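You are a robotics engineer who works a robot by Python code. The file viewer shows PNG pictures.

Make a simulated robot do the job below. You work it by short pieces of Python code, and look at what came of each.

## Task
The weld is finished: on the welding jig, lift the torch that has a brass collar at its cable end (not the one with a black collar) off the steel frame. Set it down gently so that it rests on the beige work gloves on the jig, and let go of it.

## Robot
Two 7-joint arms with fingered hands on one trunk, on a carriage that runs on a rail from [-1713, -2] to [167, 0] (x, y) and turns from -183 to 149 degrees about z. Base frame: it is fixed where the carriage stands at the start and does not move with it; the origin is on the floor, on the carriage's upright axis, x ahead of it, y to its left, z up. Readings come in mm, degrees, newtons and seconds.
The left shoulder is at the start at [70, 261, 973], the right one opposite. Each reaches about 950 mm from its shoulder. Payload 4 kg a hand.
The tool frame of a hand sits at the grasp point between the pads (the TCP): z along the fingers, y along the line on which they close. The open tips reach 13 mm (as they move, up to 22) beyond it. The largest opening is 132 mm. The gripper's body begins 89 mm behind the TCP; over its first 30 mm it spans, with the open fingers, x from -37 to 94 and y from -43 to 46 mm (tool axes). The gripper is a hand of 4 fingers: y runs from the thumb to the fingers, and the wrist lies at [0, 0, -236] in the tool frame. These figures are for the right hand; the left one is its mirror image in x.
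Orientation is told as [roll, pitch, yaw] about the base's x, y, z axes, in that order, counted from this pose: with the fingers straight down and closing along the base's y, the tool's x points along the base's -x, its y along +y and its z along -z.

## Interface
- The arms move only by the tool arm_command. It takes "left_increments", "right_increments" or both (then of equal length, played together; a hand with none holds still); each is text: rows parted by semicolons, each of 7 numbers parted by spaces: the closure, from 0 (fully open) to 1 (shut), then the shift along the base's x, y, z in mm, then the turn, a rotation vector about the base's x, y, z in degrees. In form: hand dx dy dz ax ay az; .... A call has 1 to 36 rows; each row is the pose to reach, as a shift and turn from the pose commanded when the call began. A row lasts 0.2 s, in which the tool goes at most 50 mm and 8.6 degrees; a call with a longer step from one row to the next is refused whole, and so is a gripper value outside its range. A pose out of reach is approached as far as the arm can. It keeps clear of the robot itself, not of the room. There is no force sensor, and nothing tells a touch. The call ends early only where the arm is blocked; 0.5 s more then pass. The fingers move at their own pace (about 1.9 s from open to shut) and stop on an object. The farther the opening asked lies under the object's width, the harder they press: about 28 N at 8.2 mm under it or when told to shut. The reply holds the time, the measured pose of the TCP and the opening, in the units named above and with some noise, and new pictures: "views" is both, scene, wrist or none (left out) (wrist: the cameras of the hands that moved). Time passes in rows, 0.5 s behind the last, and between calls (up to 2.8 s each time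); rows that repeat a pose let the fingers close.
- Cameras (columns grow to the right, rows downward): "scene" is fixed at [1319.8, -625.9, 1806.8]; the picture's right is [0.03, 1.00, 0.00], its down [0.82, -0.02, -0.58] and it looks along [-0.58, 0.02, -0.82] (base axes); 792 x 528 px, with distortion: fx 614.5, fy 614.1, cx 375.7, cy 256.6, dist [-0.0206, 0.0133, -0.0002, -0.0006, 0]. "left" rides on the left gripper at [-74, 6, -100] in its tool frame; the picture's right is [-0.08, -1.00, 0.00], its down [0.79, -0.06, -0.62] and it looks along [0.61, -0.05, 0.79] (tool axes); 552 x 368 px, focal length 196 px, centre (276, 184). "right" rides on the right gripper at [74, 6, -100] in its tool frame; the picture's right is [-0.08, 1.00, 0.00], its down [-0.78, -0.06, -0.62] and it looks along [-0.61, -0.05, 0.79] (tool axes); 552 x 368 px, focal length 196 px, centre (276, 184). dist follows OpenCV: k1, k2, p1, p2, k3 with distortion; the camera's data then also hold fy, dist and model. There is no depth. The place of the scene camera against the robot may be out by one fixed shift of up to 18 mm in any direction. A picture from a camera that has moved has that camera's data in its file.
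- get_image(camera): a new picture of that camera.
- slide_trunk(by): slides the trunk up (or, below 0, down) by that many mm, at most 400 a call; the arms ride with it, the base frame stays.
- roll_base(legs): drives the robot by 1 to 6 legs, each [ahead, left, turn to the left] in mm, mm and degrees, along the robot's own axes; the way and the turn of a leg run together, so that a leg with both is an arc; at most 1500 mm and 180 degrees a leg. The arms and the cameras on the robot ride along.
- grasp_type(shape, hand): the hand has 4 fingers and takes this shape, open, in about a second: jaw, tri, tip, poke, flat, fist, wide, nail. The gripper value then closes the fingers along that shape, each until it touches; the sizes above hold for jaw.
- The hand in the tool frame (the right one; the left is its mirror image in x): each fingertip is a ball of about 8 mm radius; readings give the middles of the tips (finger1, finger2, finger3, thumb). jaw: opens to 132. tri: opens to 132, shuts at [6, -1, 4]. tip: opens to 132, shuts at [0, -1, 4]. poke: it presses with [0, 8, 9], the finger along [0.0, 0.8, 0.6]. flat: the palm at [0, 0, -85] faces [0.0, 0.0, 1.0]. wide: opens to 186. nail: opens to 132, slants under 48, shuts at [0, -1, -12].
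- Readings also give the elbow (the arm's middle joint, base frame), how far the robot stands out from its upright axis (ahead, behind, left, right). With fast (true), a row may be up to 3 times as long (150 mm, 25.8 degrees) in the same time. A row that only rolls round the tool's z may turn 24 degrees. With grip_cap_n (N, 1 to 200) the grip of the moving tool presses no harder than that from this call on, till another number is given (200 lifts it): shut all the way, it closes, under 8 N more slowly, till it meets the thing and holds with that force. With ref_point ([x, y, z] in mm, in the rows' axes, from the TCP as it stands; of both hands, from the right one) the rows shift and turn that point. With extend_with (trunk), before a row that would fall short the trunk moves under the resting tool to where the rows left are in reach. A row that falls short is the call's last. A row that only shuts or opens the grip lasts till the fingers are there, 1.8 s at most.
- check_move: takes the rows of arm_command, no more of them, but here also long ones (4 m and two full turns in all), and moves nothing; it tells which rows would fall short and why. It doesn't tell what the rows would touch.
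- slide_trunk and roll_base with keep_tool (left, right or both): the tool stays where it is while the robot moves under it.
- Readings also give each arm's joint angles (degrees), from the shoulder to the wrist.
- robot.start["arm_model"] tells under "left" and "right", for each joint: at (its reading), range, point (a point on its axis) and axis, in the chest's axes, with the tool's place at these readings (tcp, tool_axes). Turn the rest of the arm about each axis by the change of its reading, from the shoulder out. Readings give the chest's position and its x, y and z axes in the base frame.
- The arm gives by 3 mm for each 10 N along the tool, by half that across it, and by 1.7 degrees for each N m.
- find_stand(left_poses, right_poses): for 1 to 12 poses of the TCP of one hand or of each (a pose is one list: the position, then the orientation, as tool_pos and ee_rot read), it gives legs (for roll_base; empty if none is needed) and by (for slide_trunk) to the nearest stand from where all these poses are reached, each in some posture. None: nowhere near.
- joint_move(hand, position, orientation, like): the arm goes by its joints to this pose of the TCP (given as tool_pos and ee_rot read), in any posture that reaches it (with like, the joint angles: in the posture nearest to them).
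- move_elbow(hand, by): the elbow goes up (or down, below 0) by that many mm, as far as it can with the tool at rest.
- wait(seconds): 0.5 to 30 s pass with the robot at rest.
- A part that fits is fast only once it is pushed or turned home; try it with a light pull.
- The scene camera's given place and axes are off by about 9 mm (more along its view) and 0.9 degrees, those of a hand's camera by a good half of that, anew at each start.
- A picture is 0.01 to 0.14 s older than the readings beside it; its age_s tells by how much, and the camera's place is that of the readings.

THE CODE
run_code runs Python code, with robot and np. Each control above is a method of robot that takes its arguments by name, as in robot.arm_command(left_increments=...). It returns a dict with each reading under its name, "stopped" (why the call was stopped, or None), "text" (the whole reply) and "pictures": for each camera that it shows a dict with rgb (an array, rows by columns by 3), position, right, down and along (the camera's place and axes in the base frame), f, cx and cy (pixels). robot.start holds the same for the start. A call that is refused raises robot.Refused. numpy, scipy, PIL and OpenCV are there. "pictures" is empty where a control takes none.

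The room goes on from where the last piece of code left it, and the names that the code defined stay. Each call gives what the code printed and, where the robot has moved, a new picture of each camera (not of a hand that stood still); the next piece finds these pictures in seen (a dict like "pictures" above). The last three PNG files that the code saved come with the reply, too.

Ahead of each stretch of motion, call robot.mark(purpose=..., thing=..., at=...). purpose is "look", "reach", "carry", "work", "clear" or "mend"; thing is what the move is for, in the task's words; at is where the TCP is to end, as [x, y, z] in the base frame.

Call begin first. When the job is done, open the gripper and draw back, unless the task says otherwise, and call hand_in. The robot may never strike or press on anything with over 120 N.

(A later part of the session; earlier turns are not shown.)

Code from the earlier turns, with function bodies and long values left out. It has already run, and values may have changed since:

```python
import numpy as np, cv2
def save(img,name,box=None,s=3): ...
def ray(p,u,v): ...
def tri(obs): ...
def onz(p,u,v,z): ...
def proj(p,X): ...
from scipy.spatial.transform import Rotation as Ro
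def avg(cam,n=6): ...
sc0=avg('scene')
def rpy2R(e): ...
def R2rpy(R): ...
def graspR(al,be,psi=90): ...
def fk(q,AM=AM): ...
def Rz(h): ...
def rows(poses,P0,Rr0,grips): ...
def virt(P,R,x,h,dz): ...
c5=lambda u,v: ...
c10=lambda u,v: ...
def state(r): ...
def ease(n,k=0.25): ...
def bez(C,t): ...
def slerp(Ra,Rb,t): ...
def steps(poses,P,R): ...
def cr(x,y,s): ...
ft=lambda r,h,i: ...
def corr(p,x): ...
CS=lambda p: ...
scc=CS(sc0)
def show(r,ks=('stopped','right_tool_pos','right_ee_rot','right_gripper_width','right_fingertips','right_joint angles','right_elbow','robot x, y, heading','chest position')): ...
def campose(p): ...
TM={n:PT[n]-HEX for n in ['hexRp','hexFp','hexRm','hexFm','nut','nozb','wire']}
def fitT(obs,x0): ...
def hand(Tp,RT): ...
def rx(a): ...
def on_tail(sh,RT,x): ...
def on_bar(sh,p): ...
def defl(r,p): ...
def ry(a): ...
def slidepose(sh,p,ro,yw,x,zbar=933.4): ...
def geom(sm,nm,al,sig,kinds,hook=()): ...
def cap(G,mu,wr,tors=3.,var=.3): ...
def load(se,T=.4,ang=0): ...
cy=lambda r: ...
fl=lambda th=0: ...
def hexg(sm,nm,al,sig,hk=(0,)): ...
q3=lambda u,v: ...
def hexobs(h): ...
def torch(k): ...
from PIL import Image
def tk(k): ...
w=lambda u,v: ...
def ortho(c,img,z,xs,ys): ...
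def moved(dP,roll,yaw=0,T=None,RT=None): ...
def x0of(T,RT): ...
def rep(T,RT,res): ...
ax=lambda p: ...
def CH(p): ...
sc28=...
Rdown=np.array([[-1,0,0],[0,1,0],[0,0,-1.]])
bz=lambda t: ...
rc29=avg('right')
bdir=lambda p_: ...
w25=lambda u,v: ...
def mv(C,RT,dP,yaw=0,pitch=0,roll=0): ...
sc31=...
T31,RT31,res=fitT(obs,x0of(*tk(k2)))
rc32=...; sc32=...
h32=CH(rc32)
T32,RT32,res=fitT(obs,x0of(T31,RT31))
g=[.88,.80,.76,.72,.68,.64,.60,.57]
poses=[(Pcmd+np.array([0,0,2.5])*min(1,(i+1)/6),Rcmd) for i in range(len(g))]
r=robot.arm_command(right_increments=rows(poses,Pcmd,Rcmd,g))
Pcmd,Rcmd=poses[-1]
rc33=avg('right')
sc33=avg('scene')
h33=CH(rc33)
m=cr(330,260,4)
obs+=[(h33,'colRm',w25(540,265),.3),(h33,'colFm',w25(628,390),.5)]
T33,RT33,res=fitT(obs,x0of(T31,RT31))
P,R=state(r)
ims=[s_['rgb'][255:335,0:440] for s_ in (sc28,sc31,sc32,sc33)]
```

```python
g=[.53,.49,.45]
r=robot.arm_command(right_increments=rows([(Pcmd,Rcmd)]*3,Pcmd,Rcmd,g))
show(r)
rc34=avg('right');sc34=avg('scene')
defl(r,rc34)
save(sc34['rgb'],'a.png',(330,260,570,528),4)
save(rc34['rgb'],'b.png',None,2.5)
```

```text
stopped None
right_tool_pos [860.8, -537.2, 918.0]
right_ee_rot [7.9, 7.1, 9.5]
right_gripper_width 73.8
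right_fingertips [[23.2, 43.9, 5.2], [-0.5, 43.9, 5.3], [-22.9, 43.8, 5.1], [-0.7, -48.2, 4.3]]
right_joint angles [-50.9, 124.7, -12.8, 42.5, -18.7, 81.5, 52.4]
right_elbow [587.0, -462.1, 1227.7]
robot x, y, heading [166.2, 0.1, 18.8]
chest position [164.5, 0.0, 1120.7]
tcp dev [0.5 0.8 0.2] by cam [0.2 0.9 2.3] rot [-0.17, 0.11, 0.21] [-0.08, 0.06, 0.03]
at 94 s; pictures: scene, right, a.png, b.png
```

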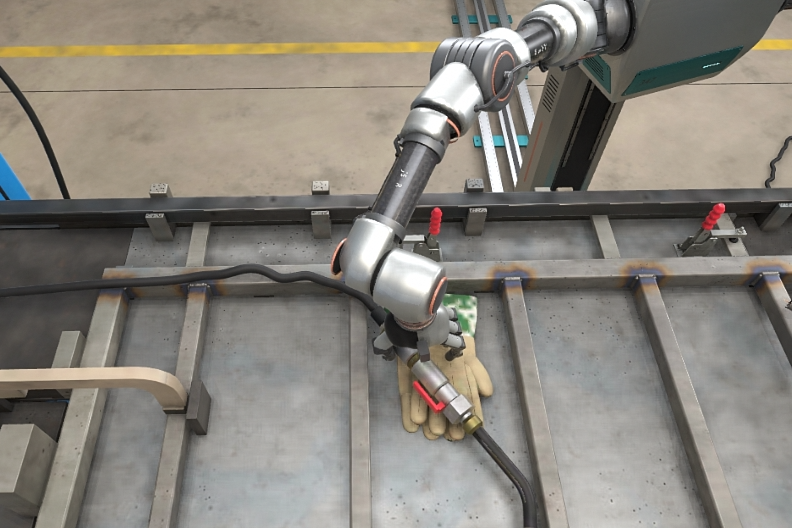

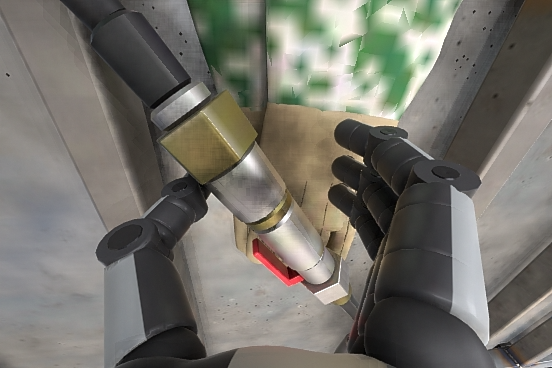

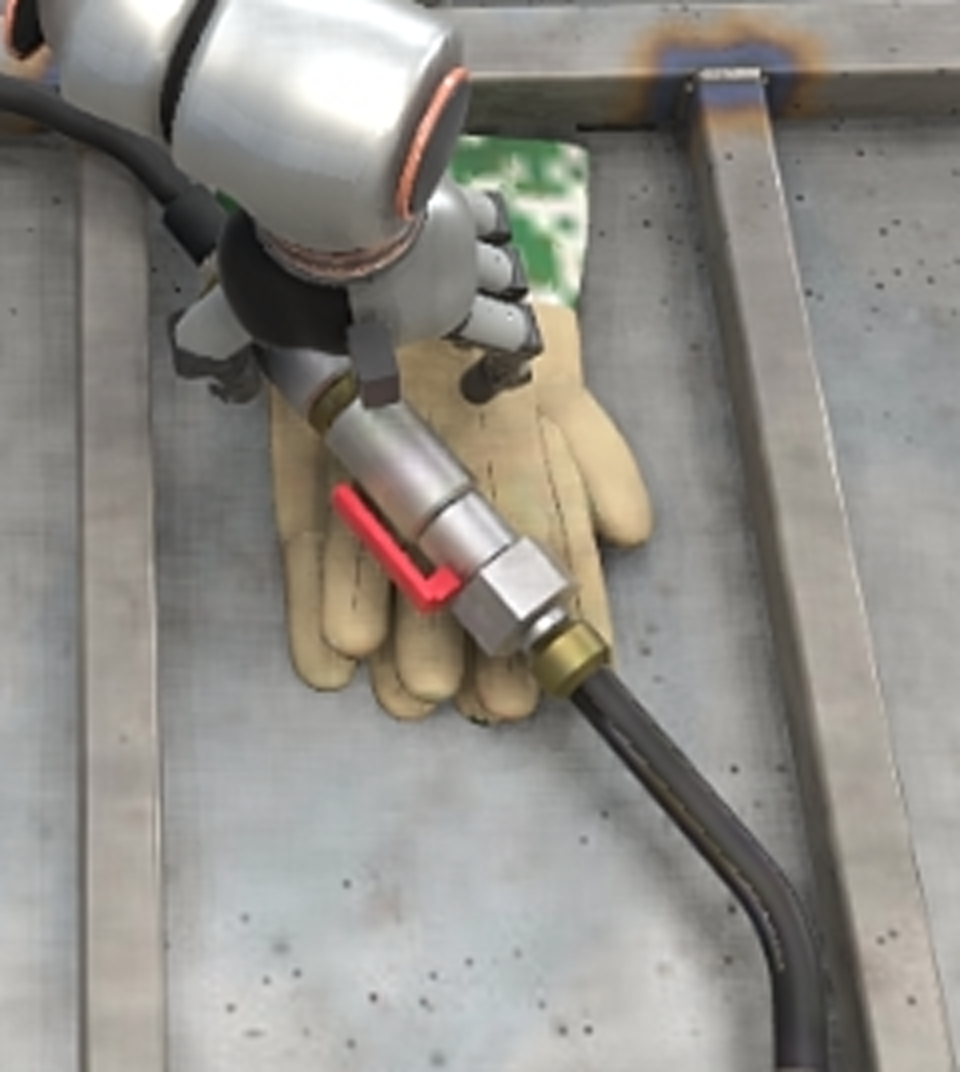

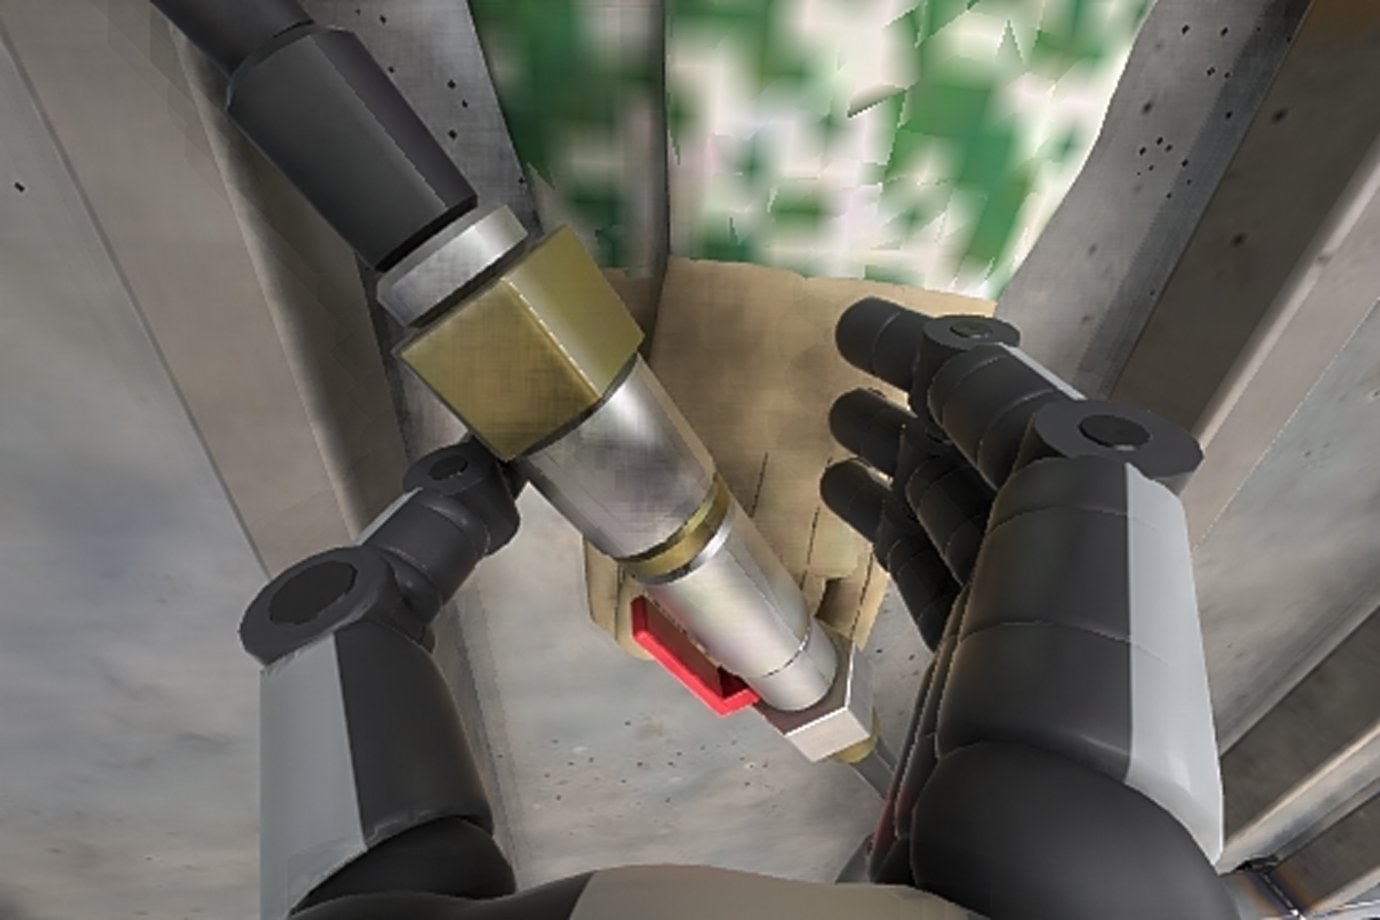

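```python
h34=CH(rc34);m=cr(330,260,4)
obs=[(h34,'hexRp',w25(784,736),1),(h34,'hexRm',w25(848,708),1),(h34,'hexFm',w25(869,736),1),(h34,'hexFp',w25(811,762),1),
(scc,'ring',m(346,405),.5),(scc,'nut',m(570,658),1),(scc,'hexRp',m(481,570),1),(scc,'hexRm',m(529,535),1),(scc,'hexFm',m(571,582),1),(scc,'hexFp',m(522,618),1),(scc,'tail',m(180,203),.5),(h34,'tail',w25(287,62),.3)]
obs+=[(h34,'colRm',w25(508,280),.3),(h34,'colFm',w25(601,402),.5)]
T34,RT34,res=fitT(obs,x0of(T33,RT33));rep(T34,RT34,res)
for uv in [(178,20),(215,165),(290,370),(350,520)]:print('bar3 edge',onz(h34,*w25(*uv),916))
save(rc34['rgb'],'a.png',(20,0,200,130),7)
save(rc29['rgb'],'b.png',(140,0,320,130),7)
save(sc34['rgb'],'c.png',(320,265,420,345),10)
```

```text
[ 967.1 -482.3  917.4] [  3.6  -1.1 -55. ] [ 1.1  0.6 -0.8 -0.2 -0.1  0.2  0.3  0.1  0.6 -1.3  1.1  0.4  0.8  1.
  0.   0.7  0.1  1.5  0.6  1.4  0.1 -1.2  0.1 -0.6 -3.6 -3.3 -2.  -1.8]
tail [ 790.9 -605.5  921.7]
collar [ 833.1 -576.   920.7]
ring [ 882.7 -541.3  919.5]
nut [ 990.8 -465.6  917.2]
nozb [1138.  -404.5  915.7]
wire [1222.8 -414.6  909.5]
neck [1071.9 -409.   914.9] [1094.5 -402.9  914. ] tip [1212.  -412.3  909.5] trig [ 925.3 -550.1  911.9] [ 974.4 -515.8  910.7]
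bar3 edge [ 786.8 -623.2  916. ]
bar3 edge [ 806.9 -625.5  916. ]
bar3 edge [ 845.4 -625.3  916. ]
bar3 edge [ 886.4 -623.9  916. ]
at 94 s; pictures: a.png, b.png, c.png
```

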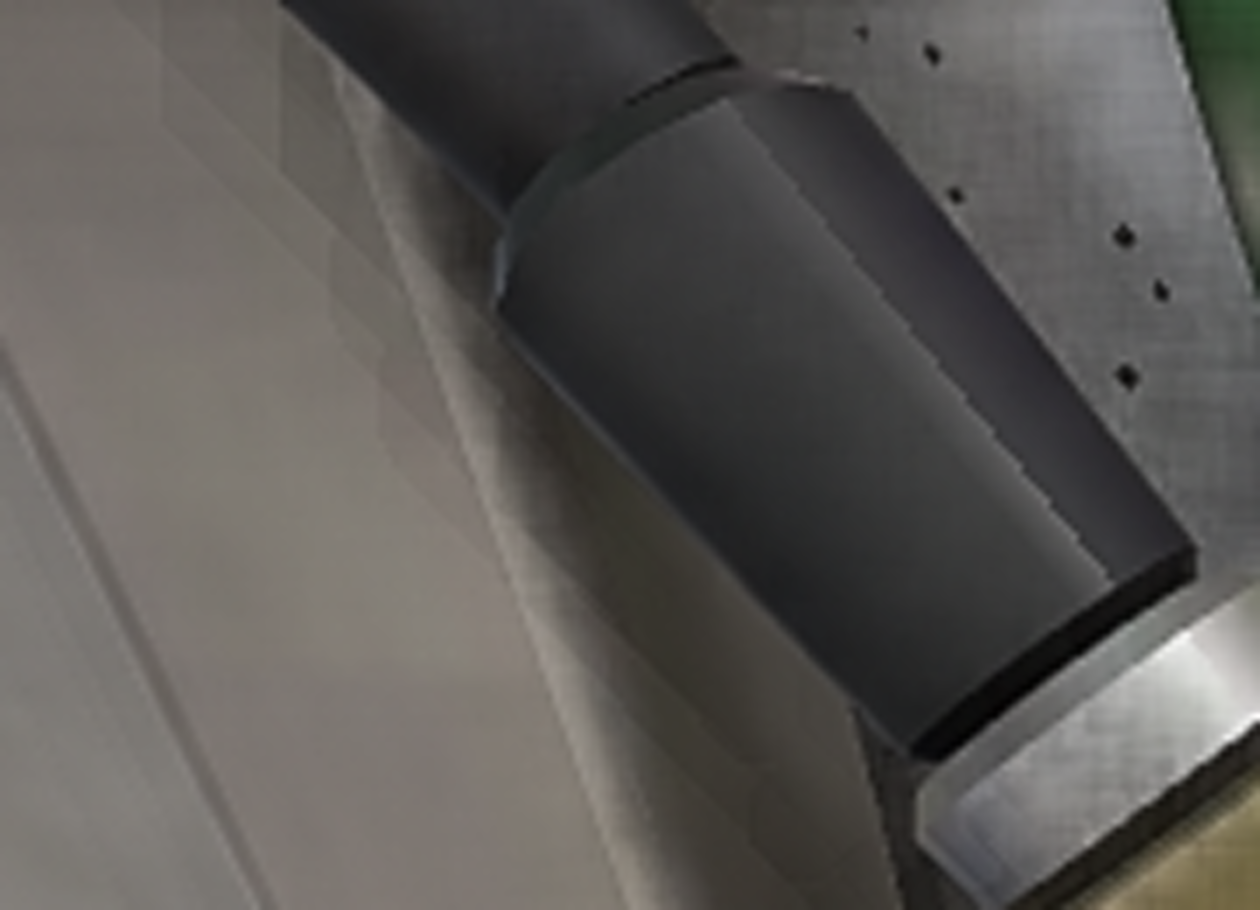

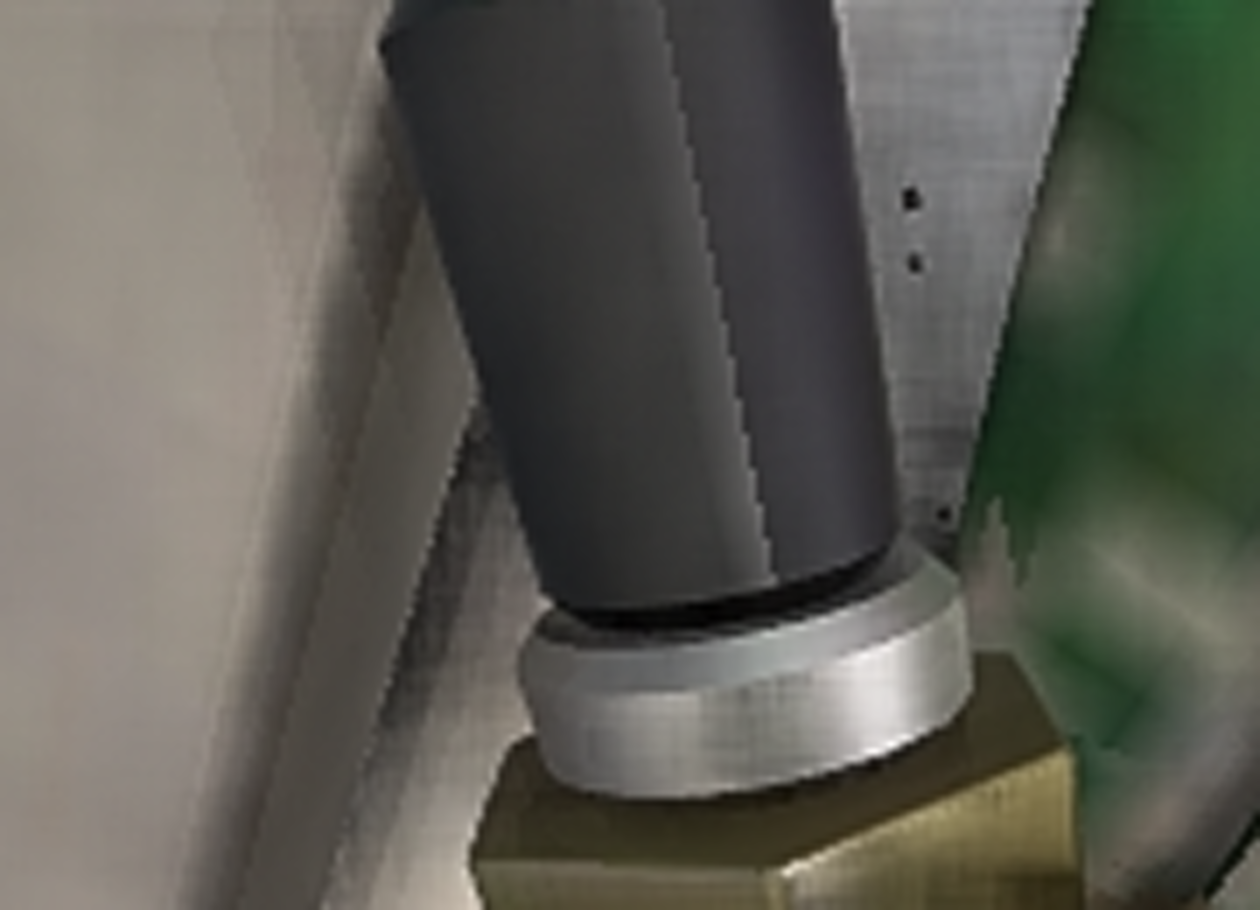

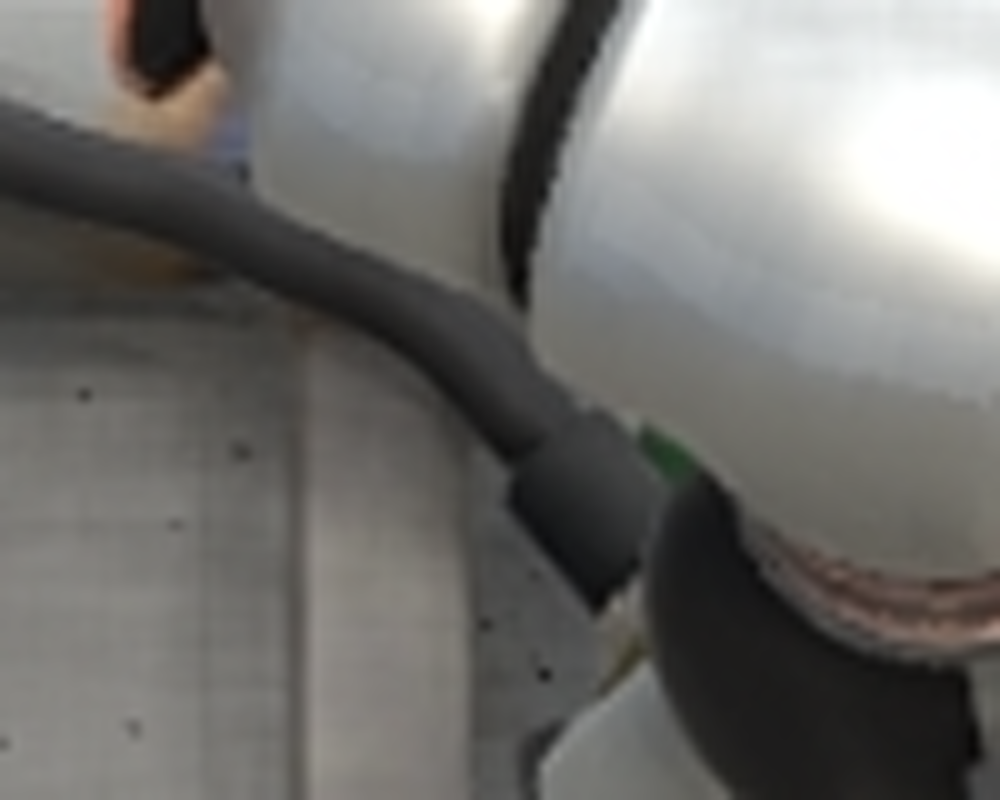

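```python
up=-Rcmd[:,2];print(up)
P0=Pcmd.copy();Pe=np.array([790,-520,1095.])
poses=[(P0+[0,-1,0],Rcmd),(P0+[0,-2,1],Rcmd),(P0+[0,-3,3],Rcmd)];g=[.42,.38,.35]
ctrl=[poses[-1][0],poses[-1][0]+up*85,Pe+[25,-15,-40],Pe]
Re=Rz(12)@Rdown;dR=Ro.from_matrix(Re@Rcmd.T).as_rotvec()
for t in ease(11,0.4):
    p_=bz(t);hgt=p_[2]-P0[2]
    poses.append((p_,Ro.from_rotvec(dR*np.clip((hgt-30)/147,0,1)).as_matrix()@Rcmd));g.append(.35 if hgt<30 else max(0,g[-1]-.1))
for (p_,R_),g_ in zip(poses,g):print(p_.round(0),round(g_,2),(p_+R_@[0,-10-66*(1-g_),4]).round(0))
print(steps(poses,Pcmd,Rcmd))
txt=rows(poses,Pcmd,Rcmd,g)
c=robot.check_move(right_increments=txt);print(c['text'][:100])
```

```text
[ 0.1 -0.1  1. ]
[ 860. -539.  918.] 0.42 [ 867. -586.  907.]
[ 860. -540.  919.] 0.38 [ 867. -589.  908.]
[ 860. -541.  921.] 0.35 [ 867. -592.  910.]
[ 861. -542.  927.] 0.35 [ 868. -593.  915.]
[ 862. -543.  940.] 0.35 [ 869. -594.  928.]
[ 861. -544.  959.] 0.25 [ 869. -602.  948.]
[ 856. -544.  984.] 0.15 [ 866. -608.  973.]
[ 846. -542. 1012.] 0.05 [ 858. -613. 1002.]
[ 832. -538. 1036.] 0 [ 845. -612. 1028.]
[ 817. -532. 1058.] 0 [ 831. -607. 1051.]
[ 804. -527. 1074.] 0 [ 820. -602. 1069.]
[ 796. -523. 1086.] 0 [ 812. -598. 1081.]
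[ 792. -521. 1092.] 0 [ 807. -595. 1088.]
[ 790. -520. 1095.] 0 [ 806. -594. 1091.]
[29.3  2.1]
every row is in reach
right fingertips at the last pose, as now bent (base frame): [[759.0, -481.0,
at 94 s; pictures: scene
```

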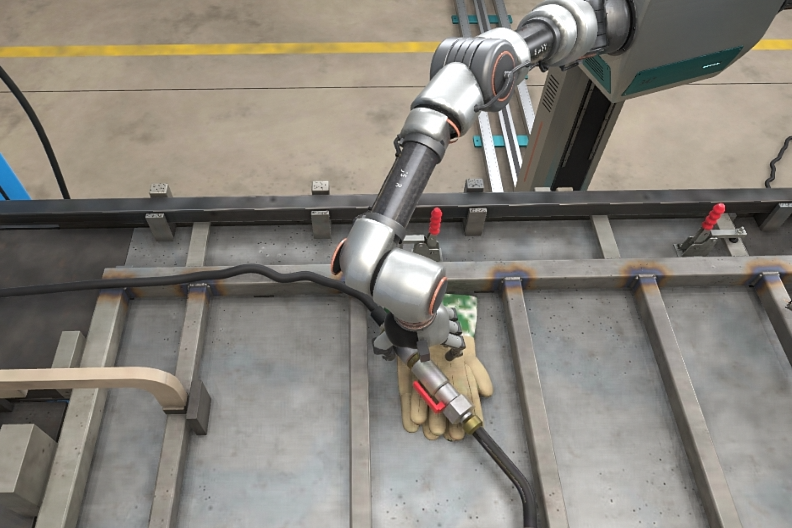

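```python
robot.mark(purpose="clear",thing="torch with the brass collar",at=Pe.tolist())
r=robot.arm_command(right_increments=txt)
Pcmd,Rcmd=poses[-1]
show(r)
rc35=avg('right');sc35=avg('scene')
save(sc35['rgb'],'a.png',(330,260,570,528),4)
save(rc35['rgb'],'b.png',None,2.5)
```

```text
stopped None
right_tool_pos [789.3, -520.8, 1094.6]
right_ee_rot [0.0, 0.2, 12.1]
right_gripper_width 131.8
right_fingertips [[23.5, 74.4, 6.2], [0.7, 73.3, 6.2], [-23.2, 73.8, 5.1], [0.3, -75.6, 4.3]]
right_joint angles [-7.4, 133.7, -28.3, 68.4, -35.4, 80.4, 61.4]
right_elbow [461.4, -465.9, 1360.3]
robot x, y, heading [166.2, 0.1, 18.8]
chest position [164.3, -0.1, 1120.7]
at 97 s; pictures: scene, right, a.png, b.png
```

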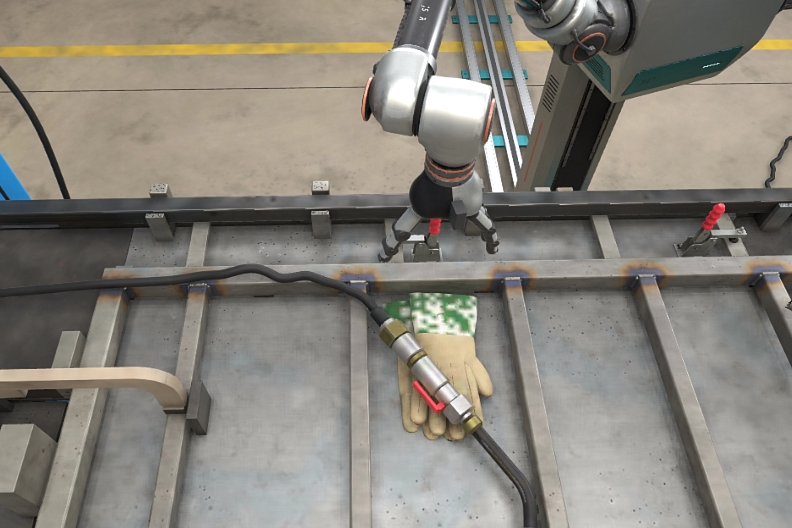

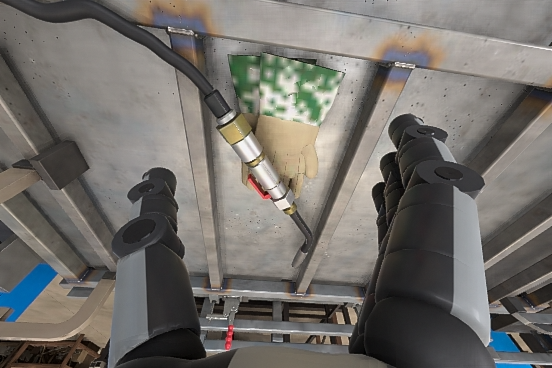

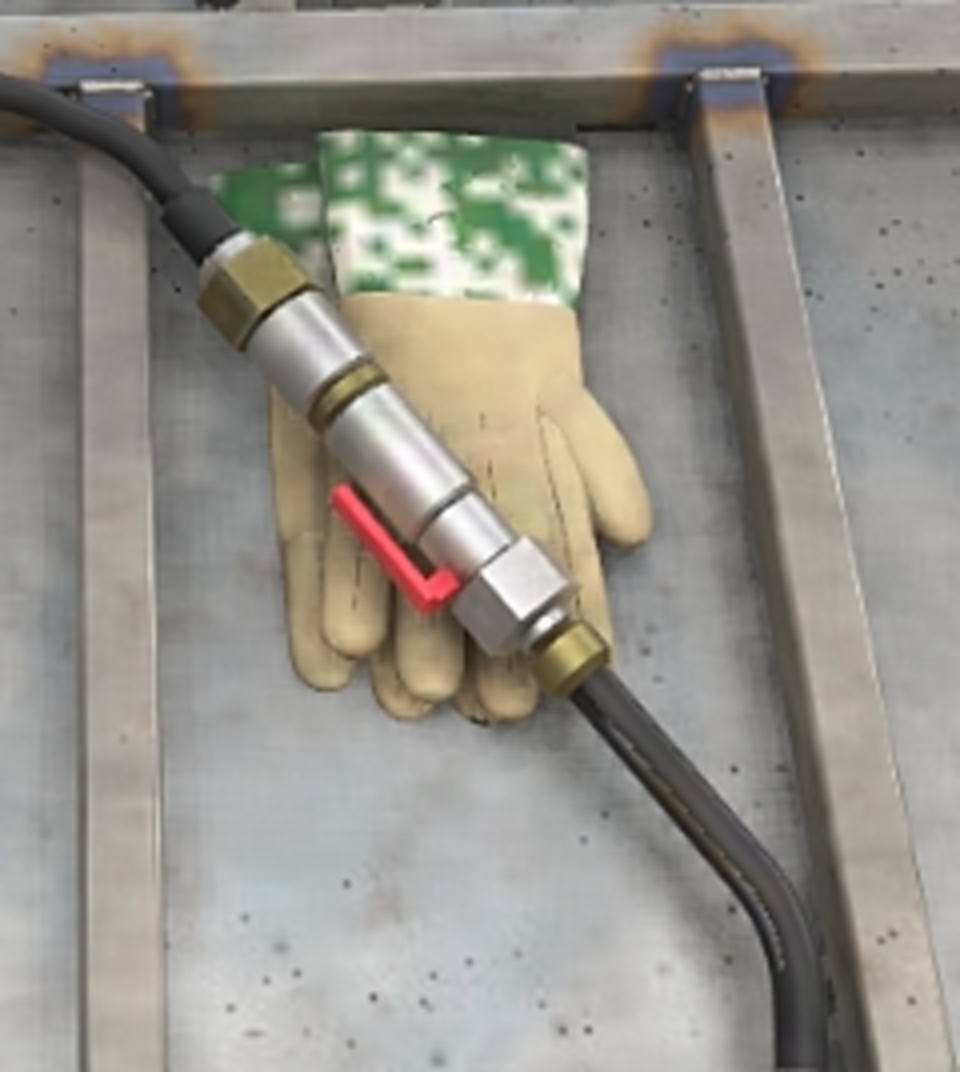

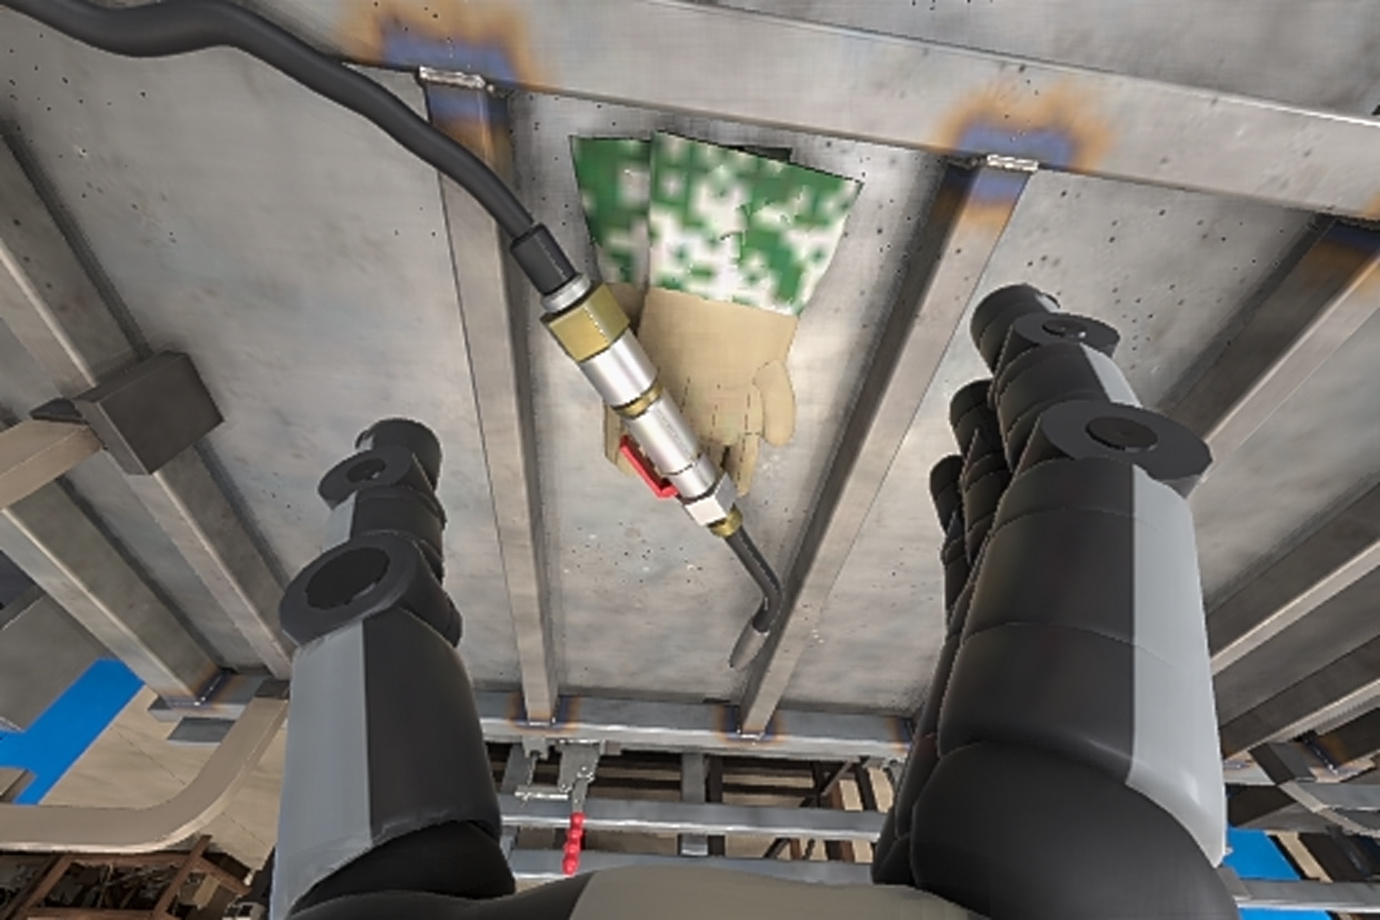

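```python
r=robot.wait(seconds=6)
rc36=avg('right',8);sc36=avg('scene',8)
def shift(a,b,box):
    A_=cv2.cvtColor(a['rgb'][box[1]:box[3],box[0]:box[2]],cv2.COLOR_RGB2GRAY).astype(np.float32);B_=cv2.cvtColor(b['rgb'][box[1]:box[3],box[0]:box[2]],cv2.COLOR_RGB2GRAY).astype(np.float32)
    _,M=cv2.findTransformECC(A_,B_,np.eye(2,3,dtype=np.float32),cv2.MOTION_TRANSLATION);return M[:,2].round(2).tolist()
for nm,box in [('tail',(372,305,400,340)),('neck',(490,450,540,510))]:print(nm,'34->35',shift(sc34,sc35,box) if nm=='neck' else '','35->36',shift(sc35,sc36,box))
print('gloves 0->36',shift(sc0,sc36,(435,290,482,340)))
h36=CH(rc36)
X_=np.arange(720,1260,.5);Y_=np.arange(-680,-330,.5)
Image.fromarray(np.hstack([ortho(scc,sc36['rgb'],916,X_,Y_),ortho(h36,rc36['rgb'],916,X_,Y_)])).save('a.png')
d=np.abs(sc36['rgb'].astype(int)-sc0['rgb'].astype(int)).max(2)
Image.fromarray(np.vstack([sc36['rgb'],np.uint8(np.clip(d*3,0,255))[...,None].repeat(3,2)])).save('b.png')
```

```text
tail 34->35  35->36 [-0.019999999552965164, -0.029999999329447746]
neck 34->35 [0.0, -0.12999999523162842] 35->36 [0.029999999329447746, 0.03999999910593033]
gloves 0->36 [-0.30000001192092896, -0.20999999344348907]
at 103 s; pictures: scene, a.png, b.png
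```

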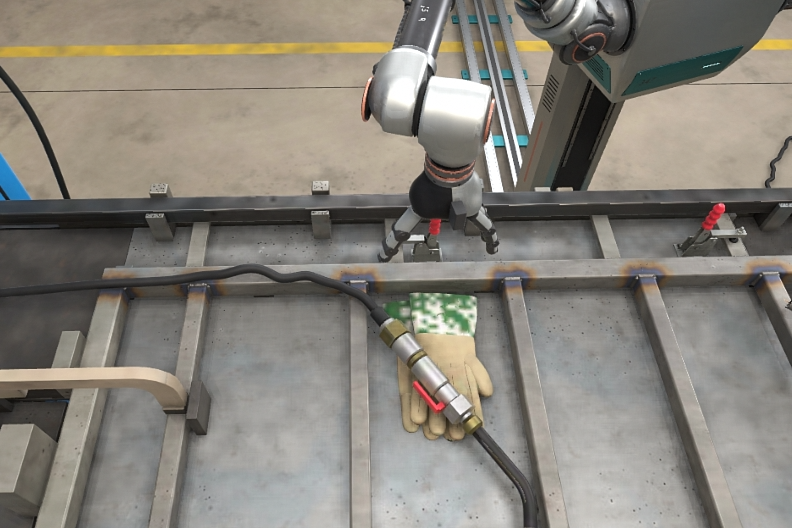

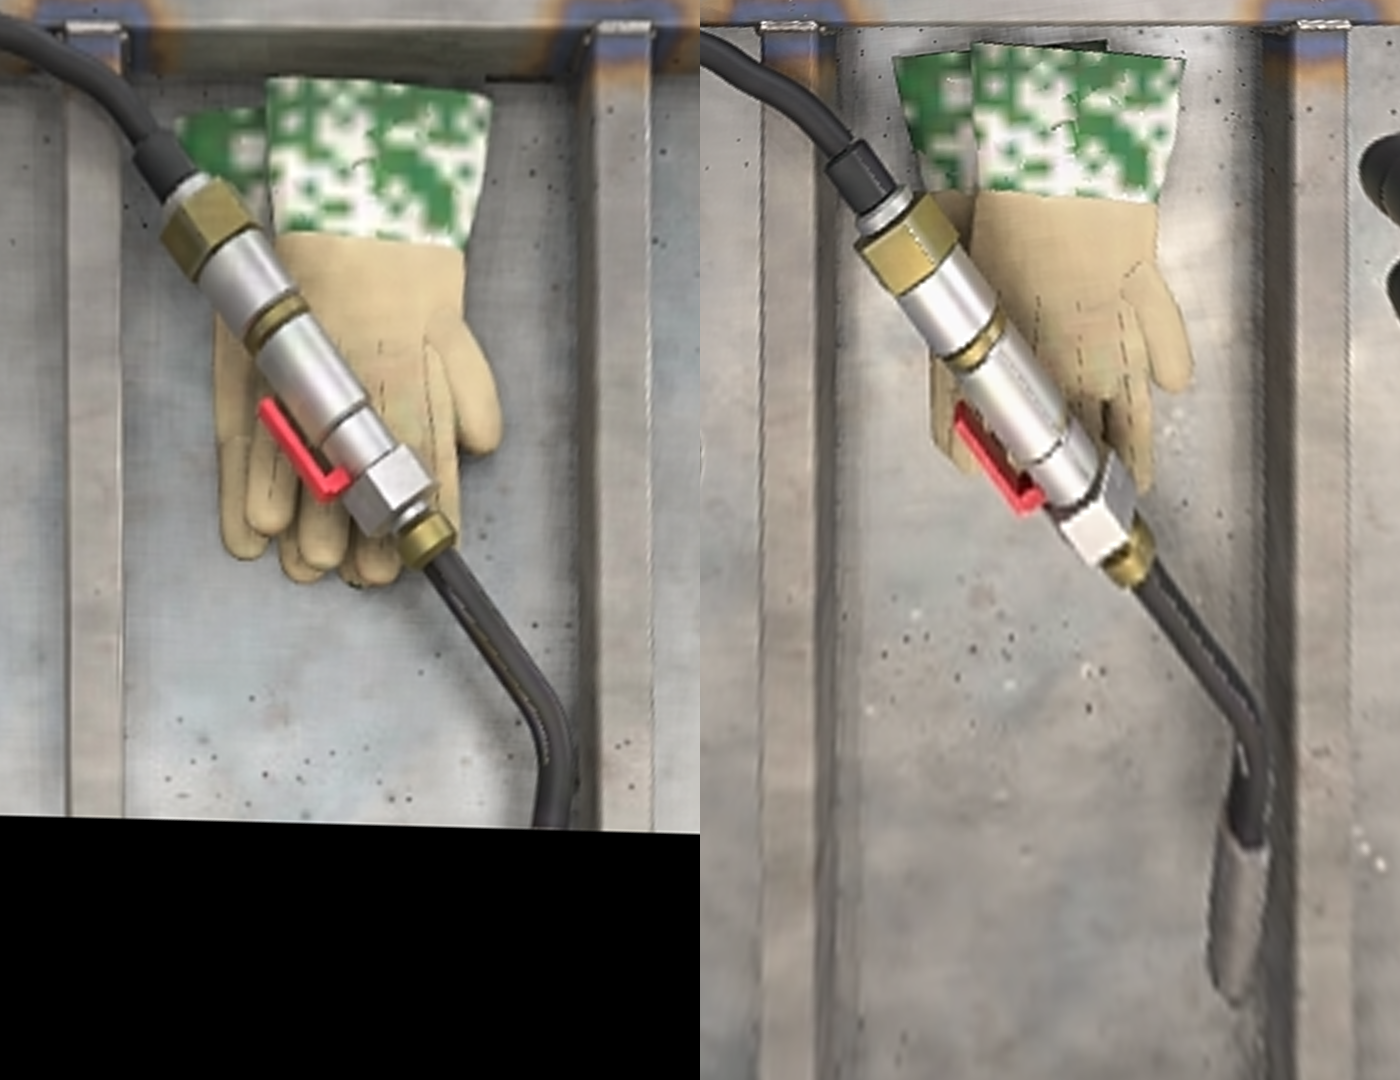

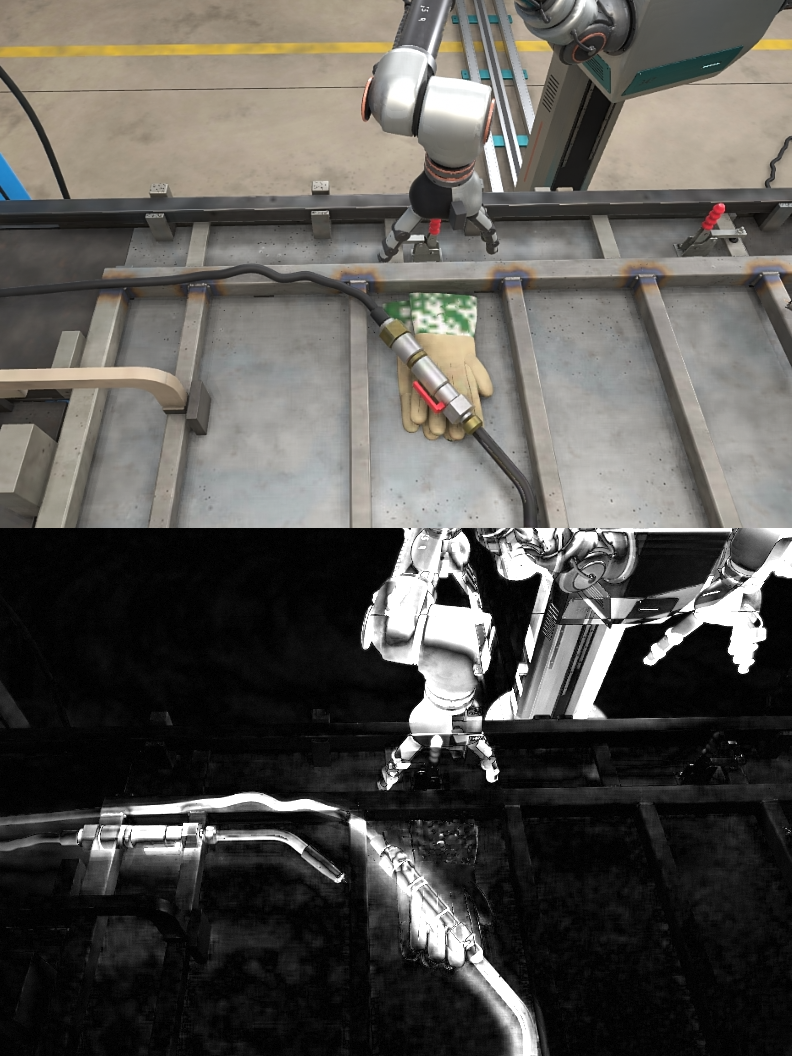

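Request:
hand_in()

```text
Handed in.
```

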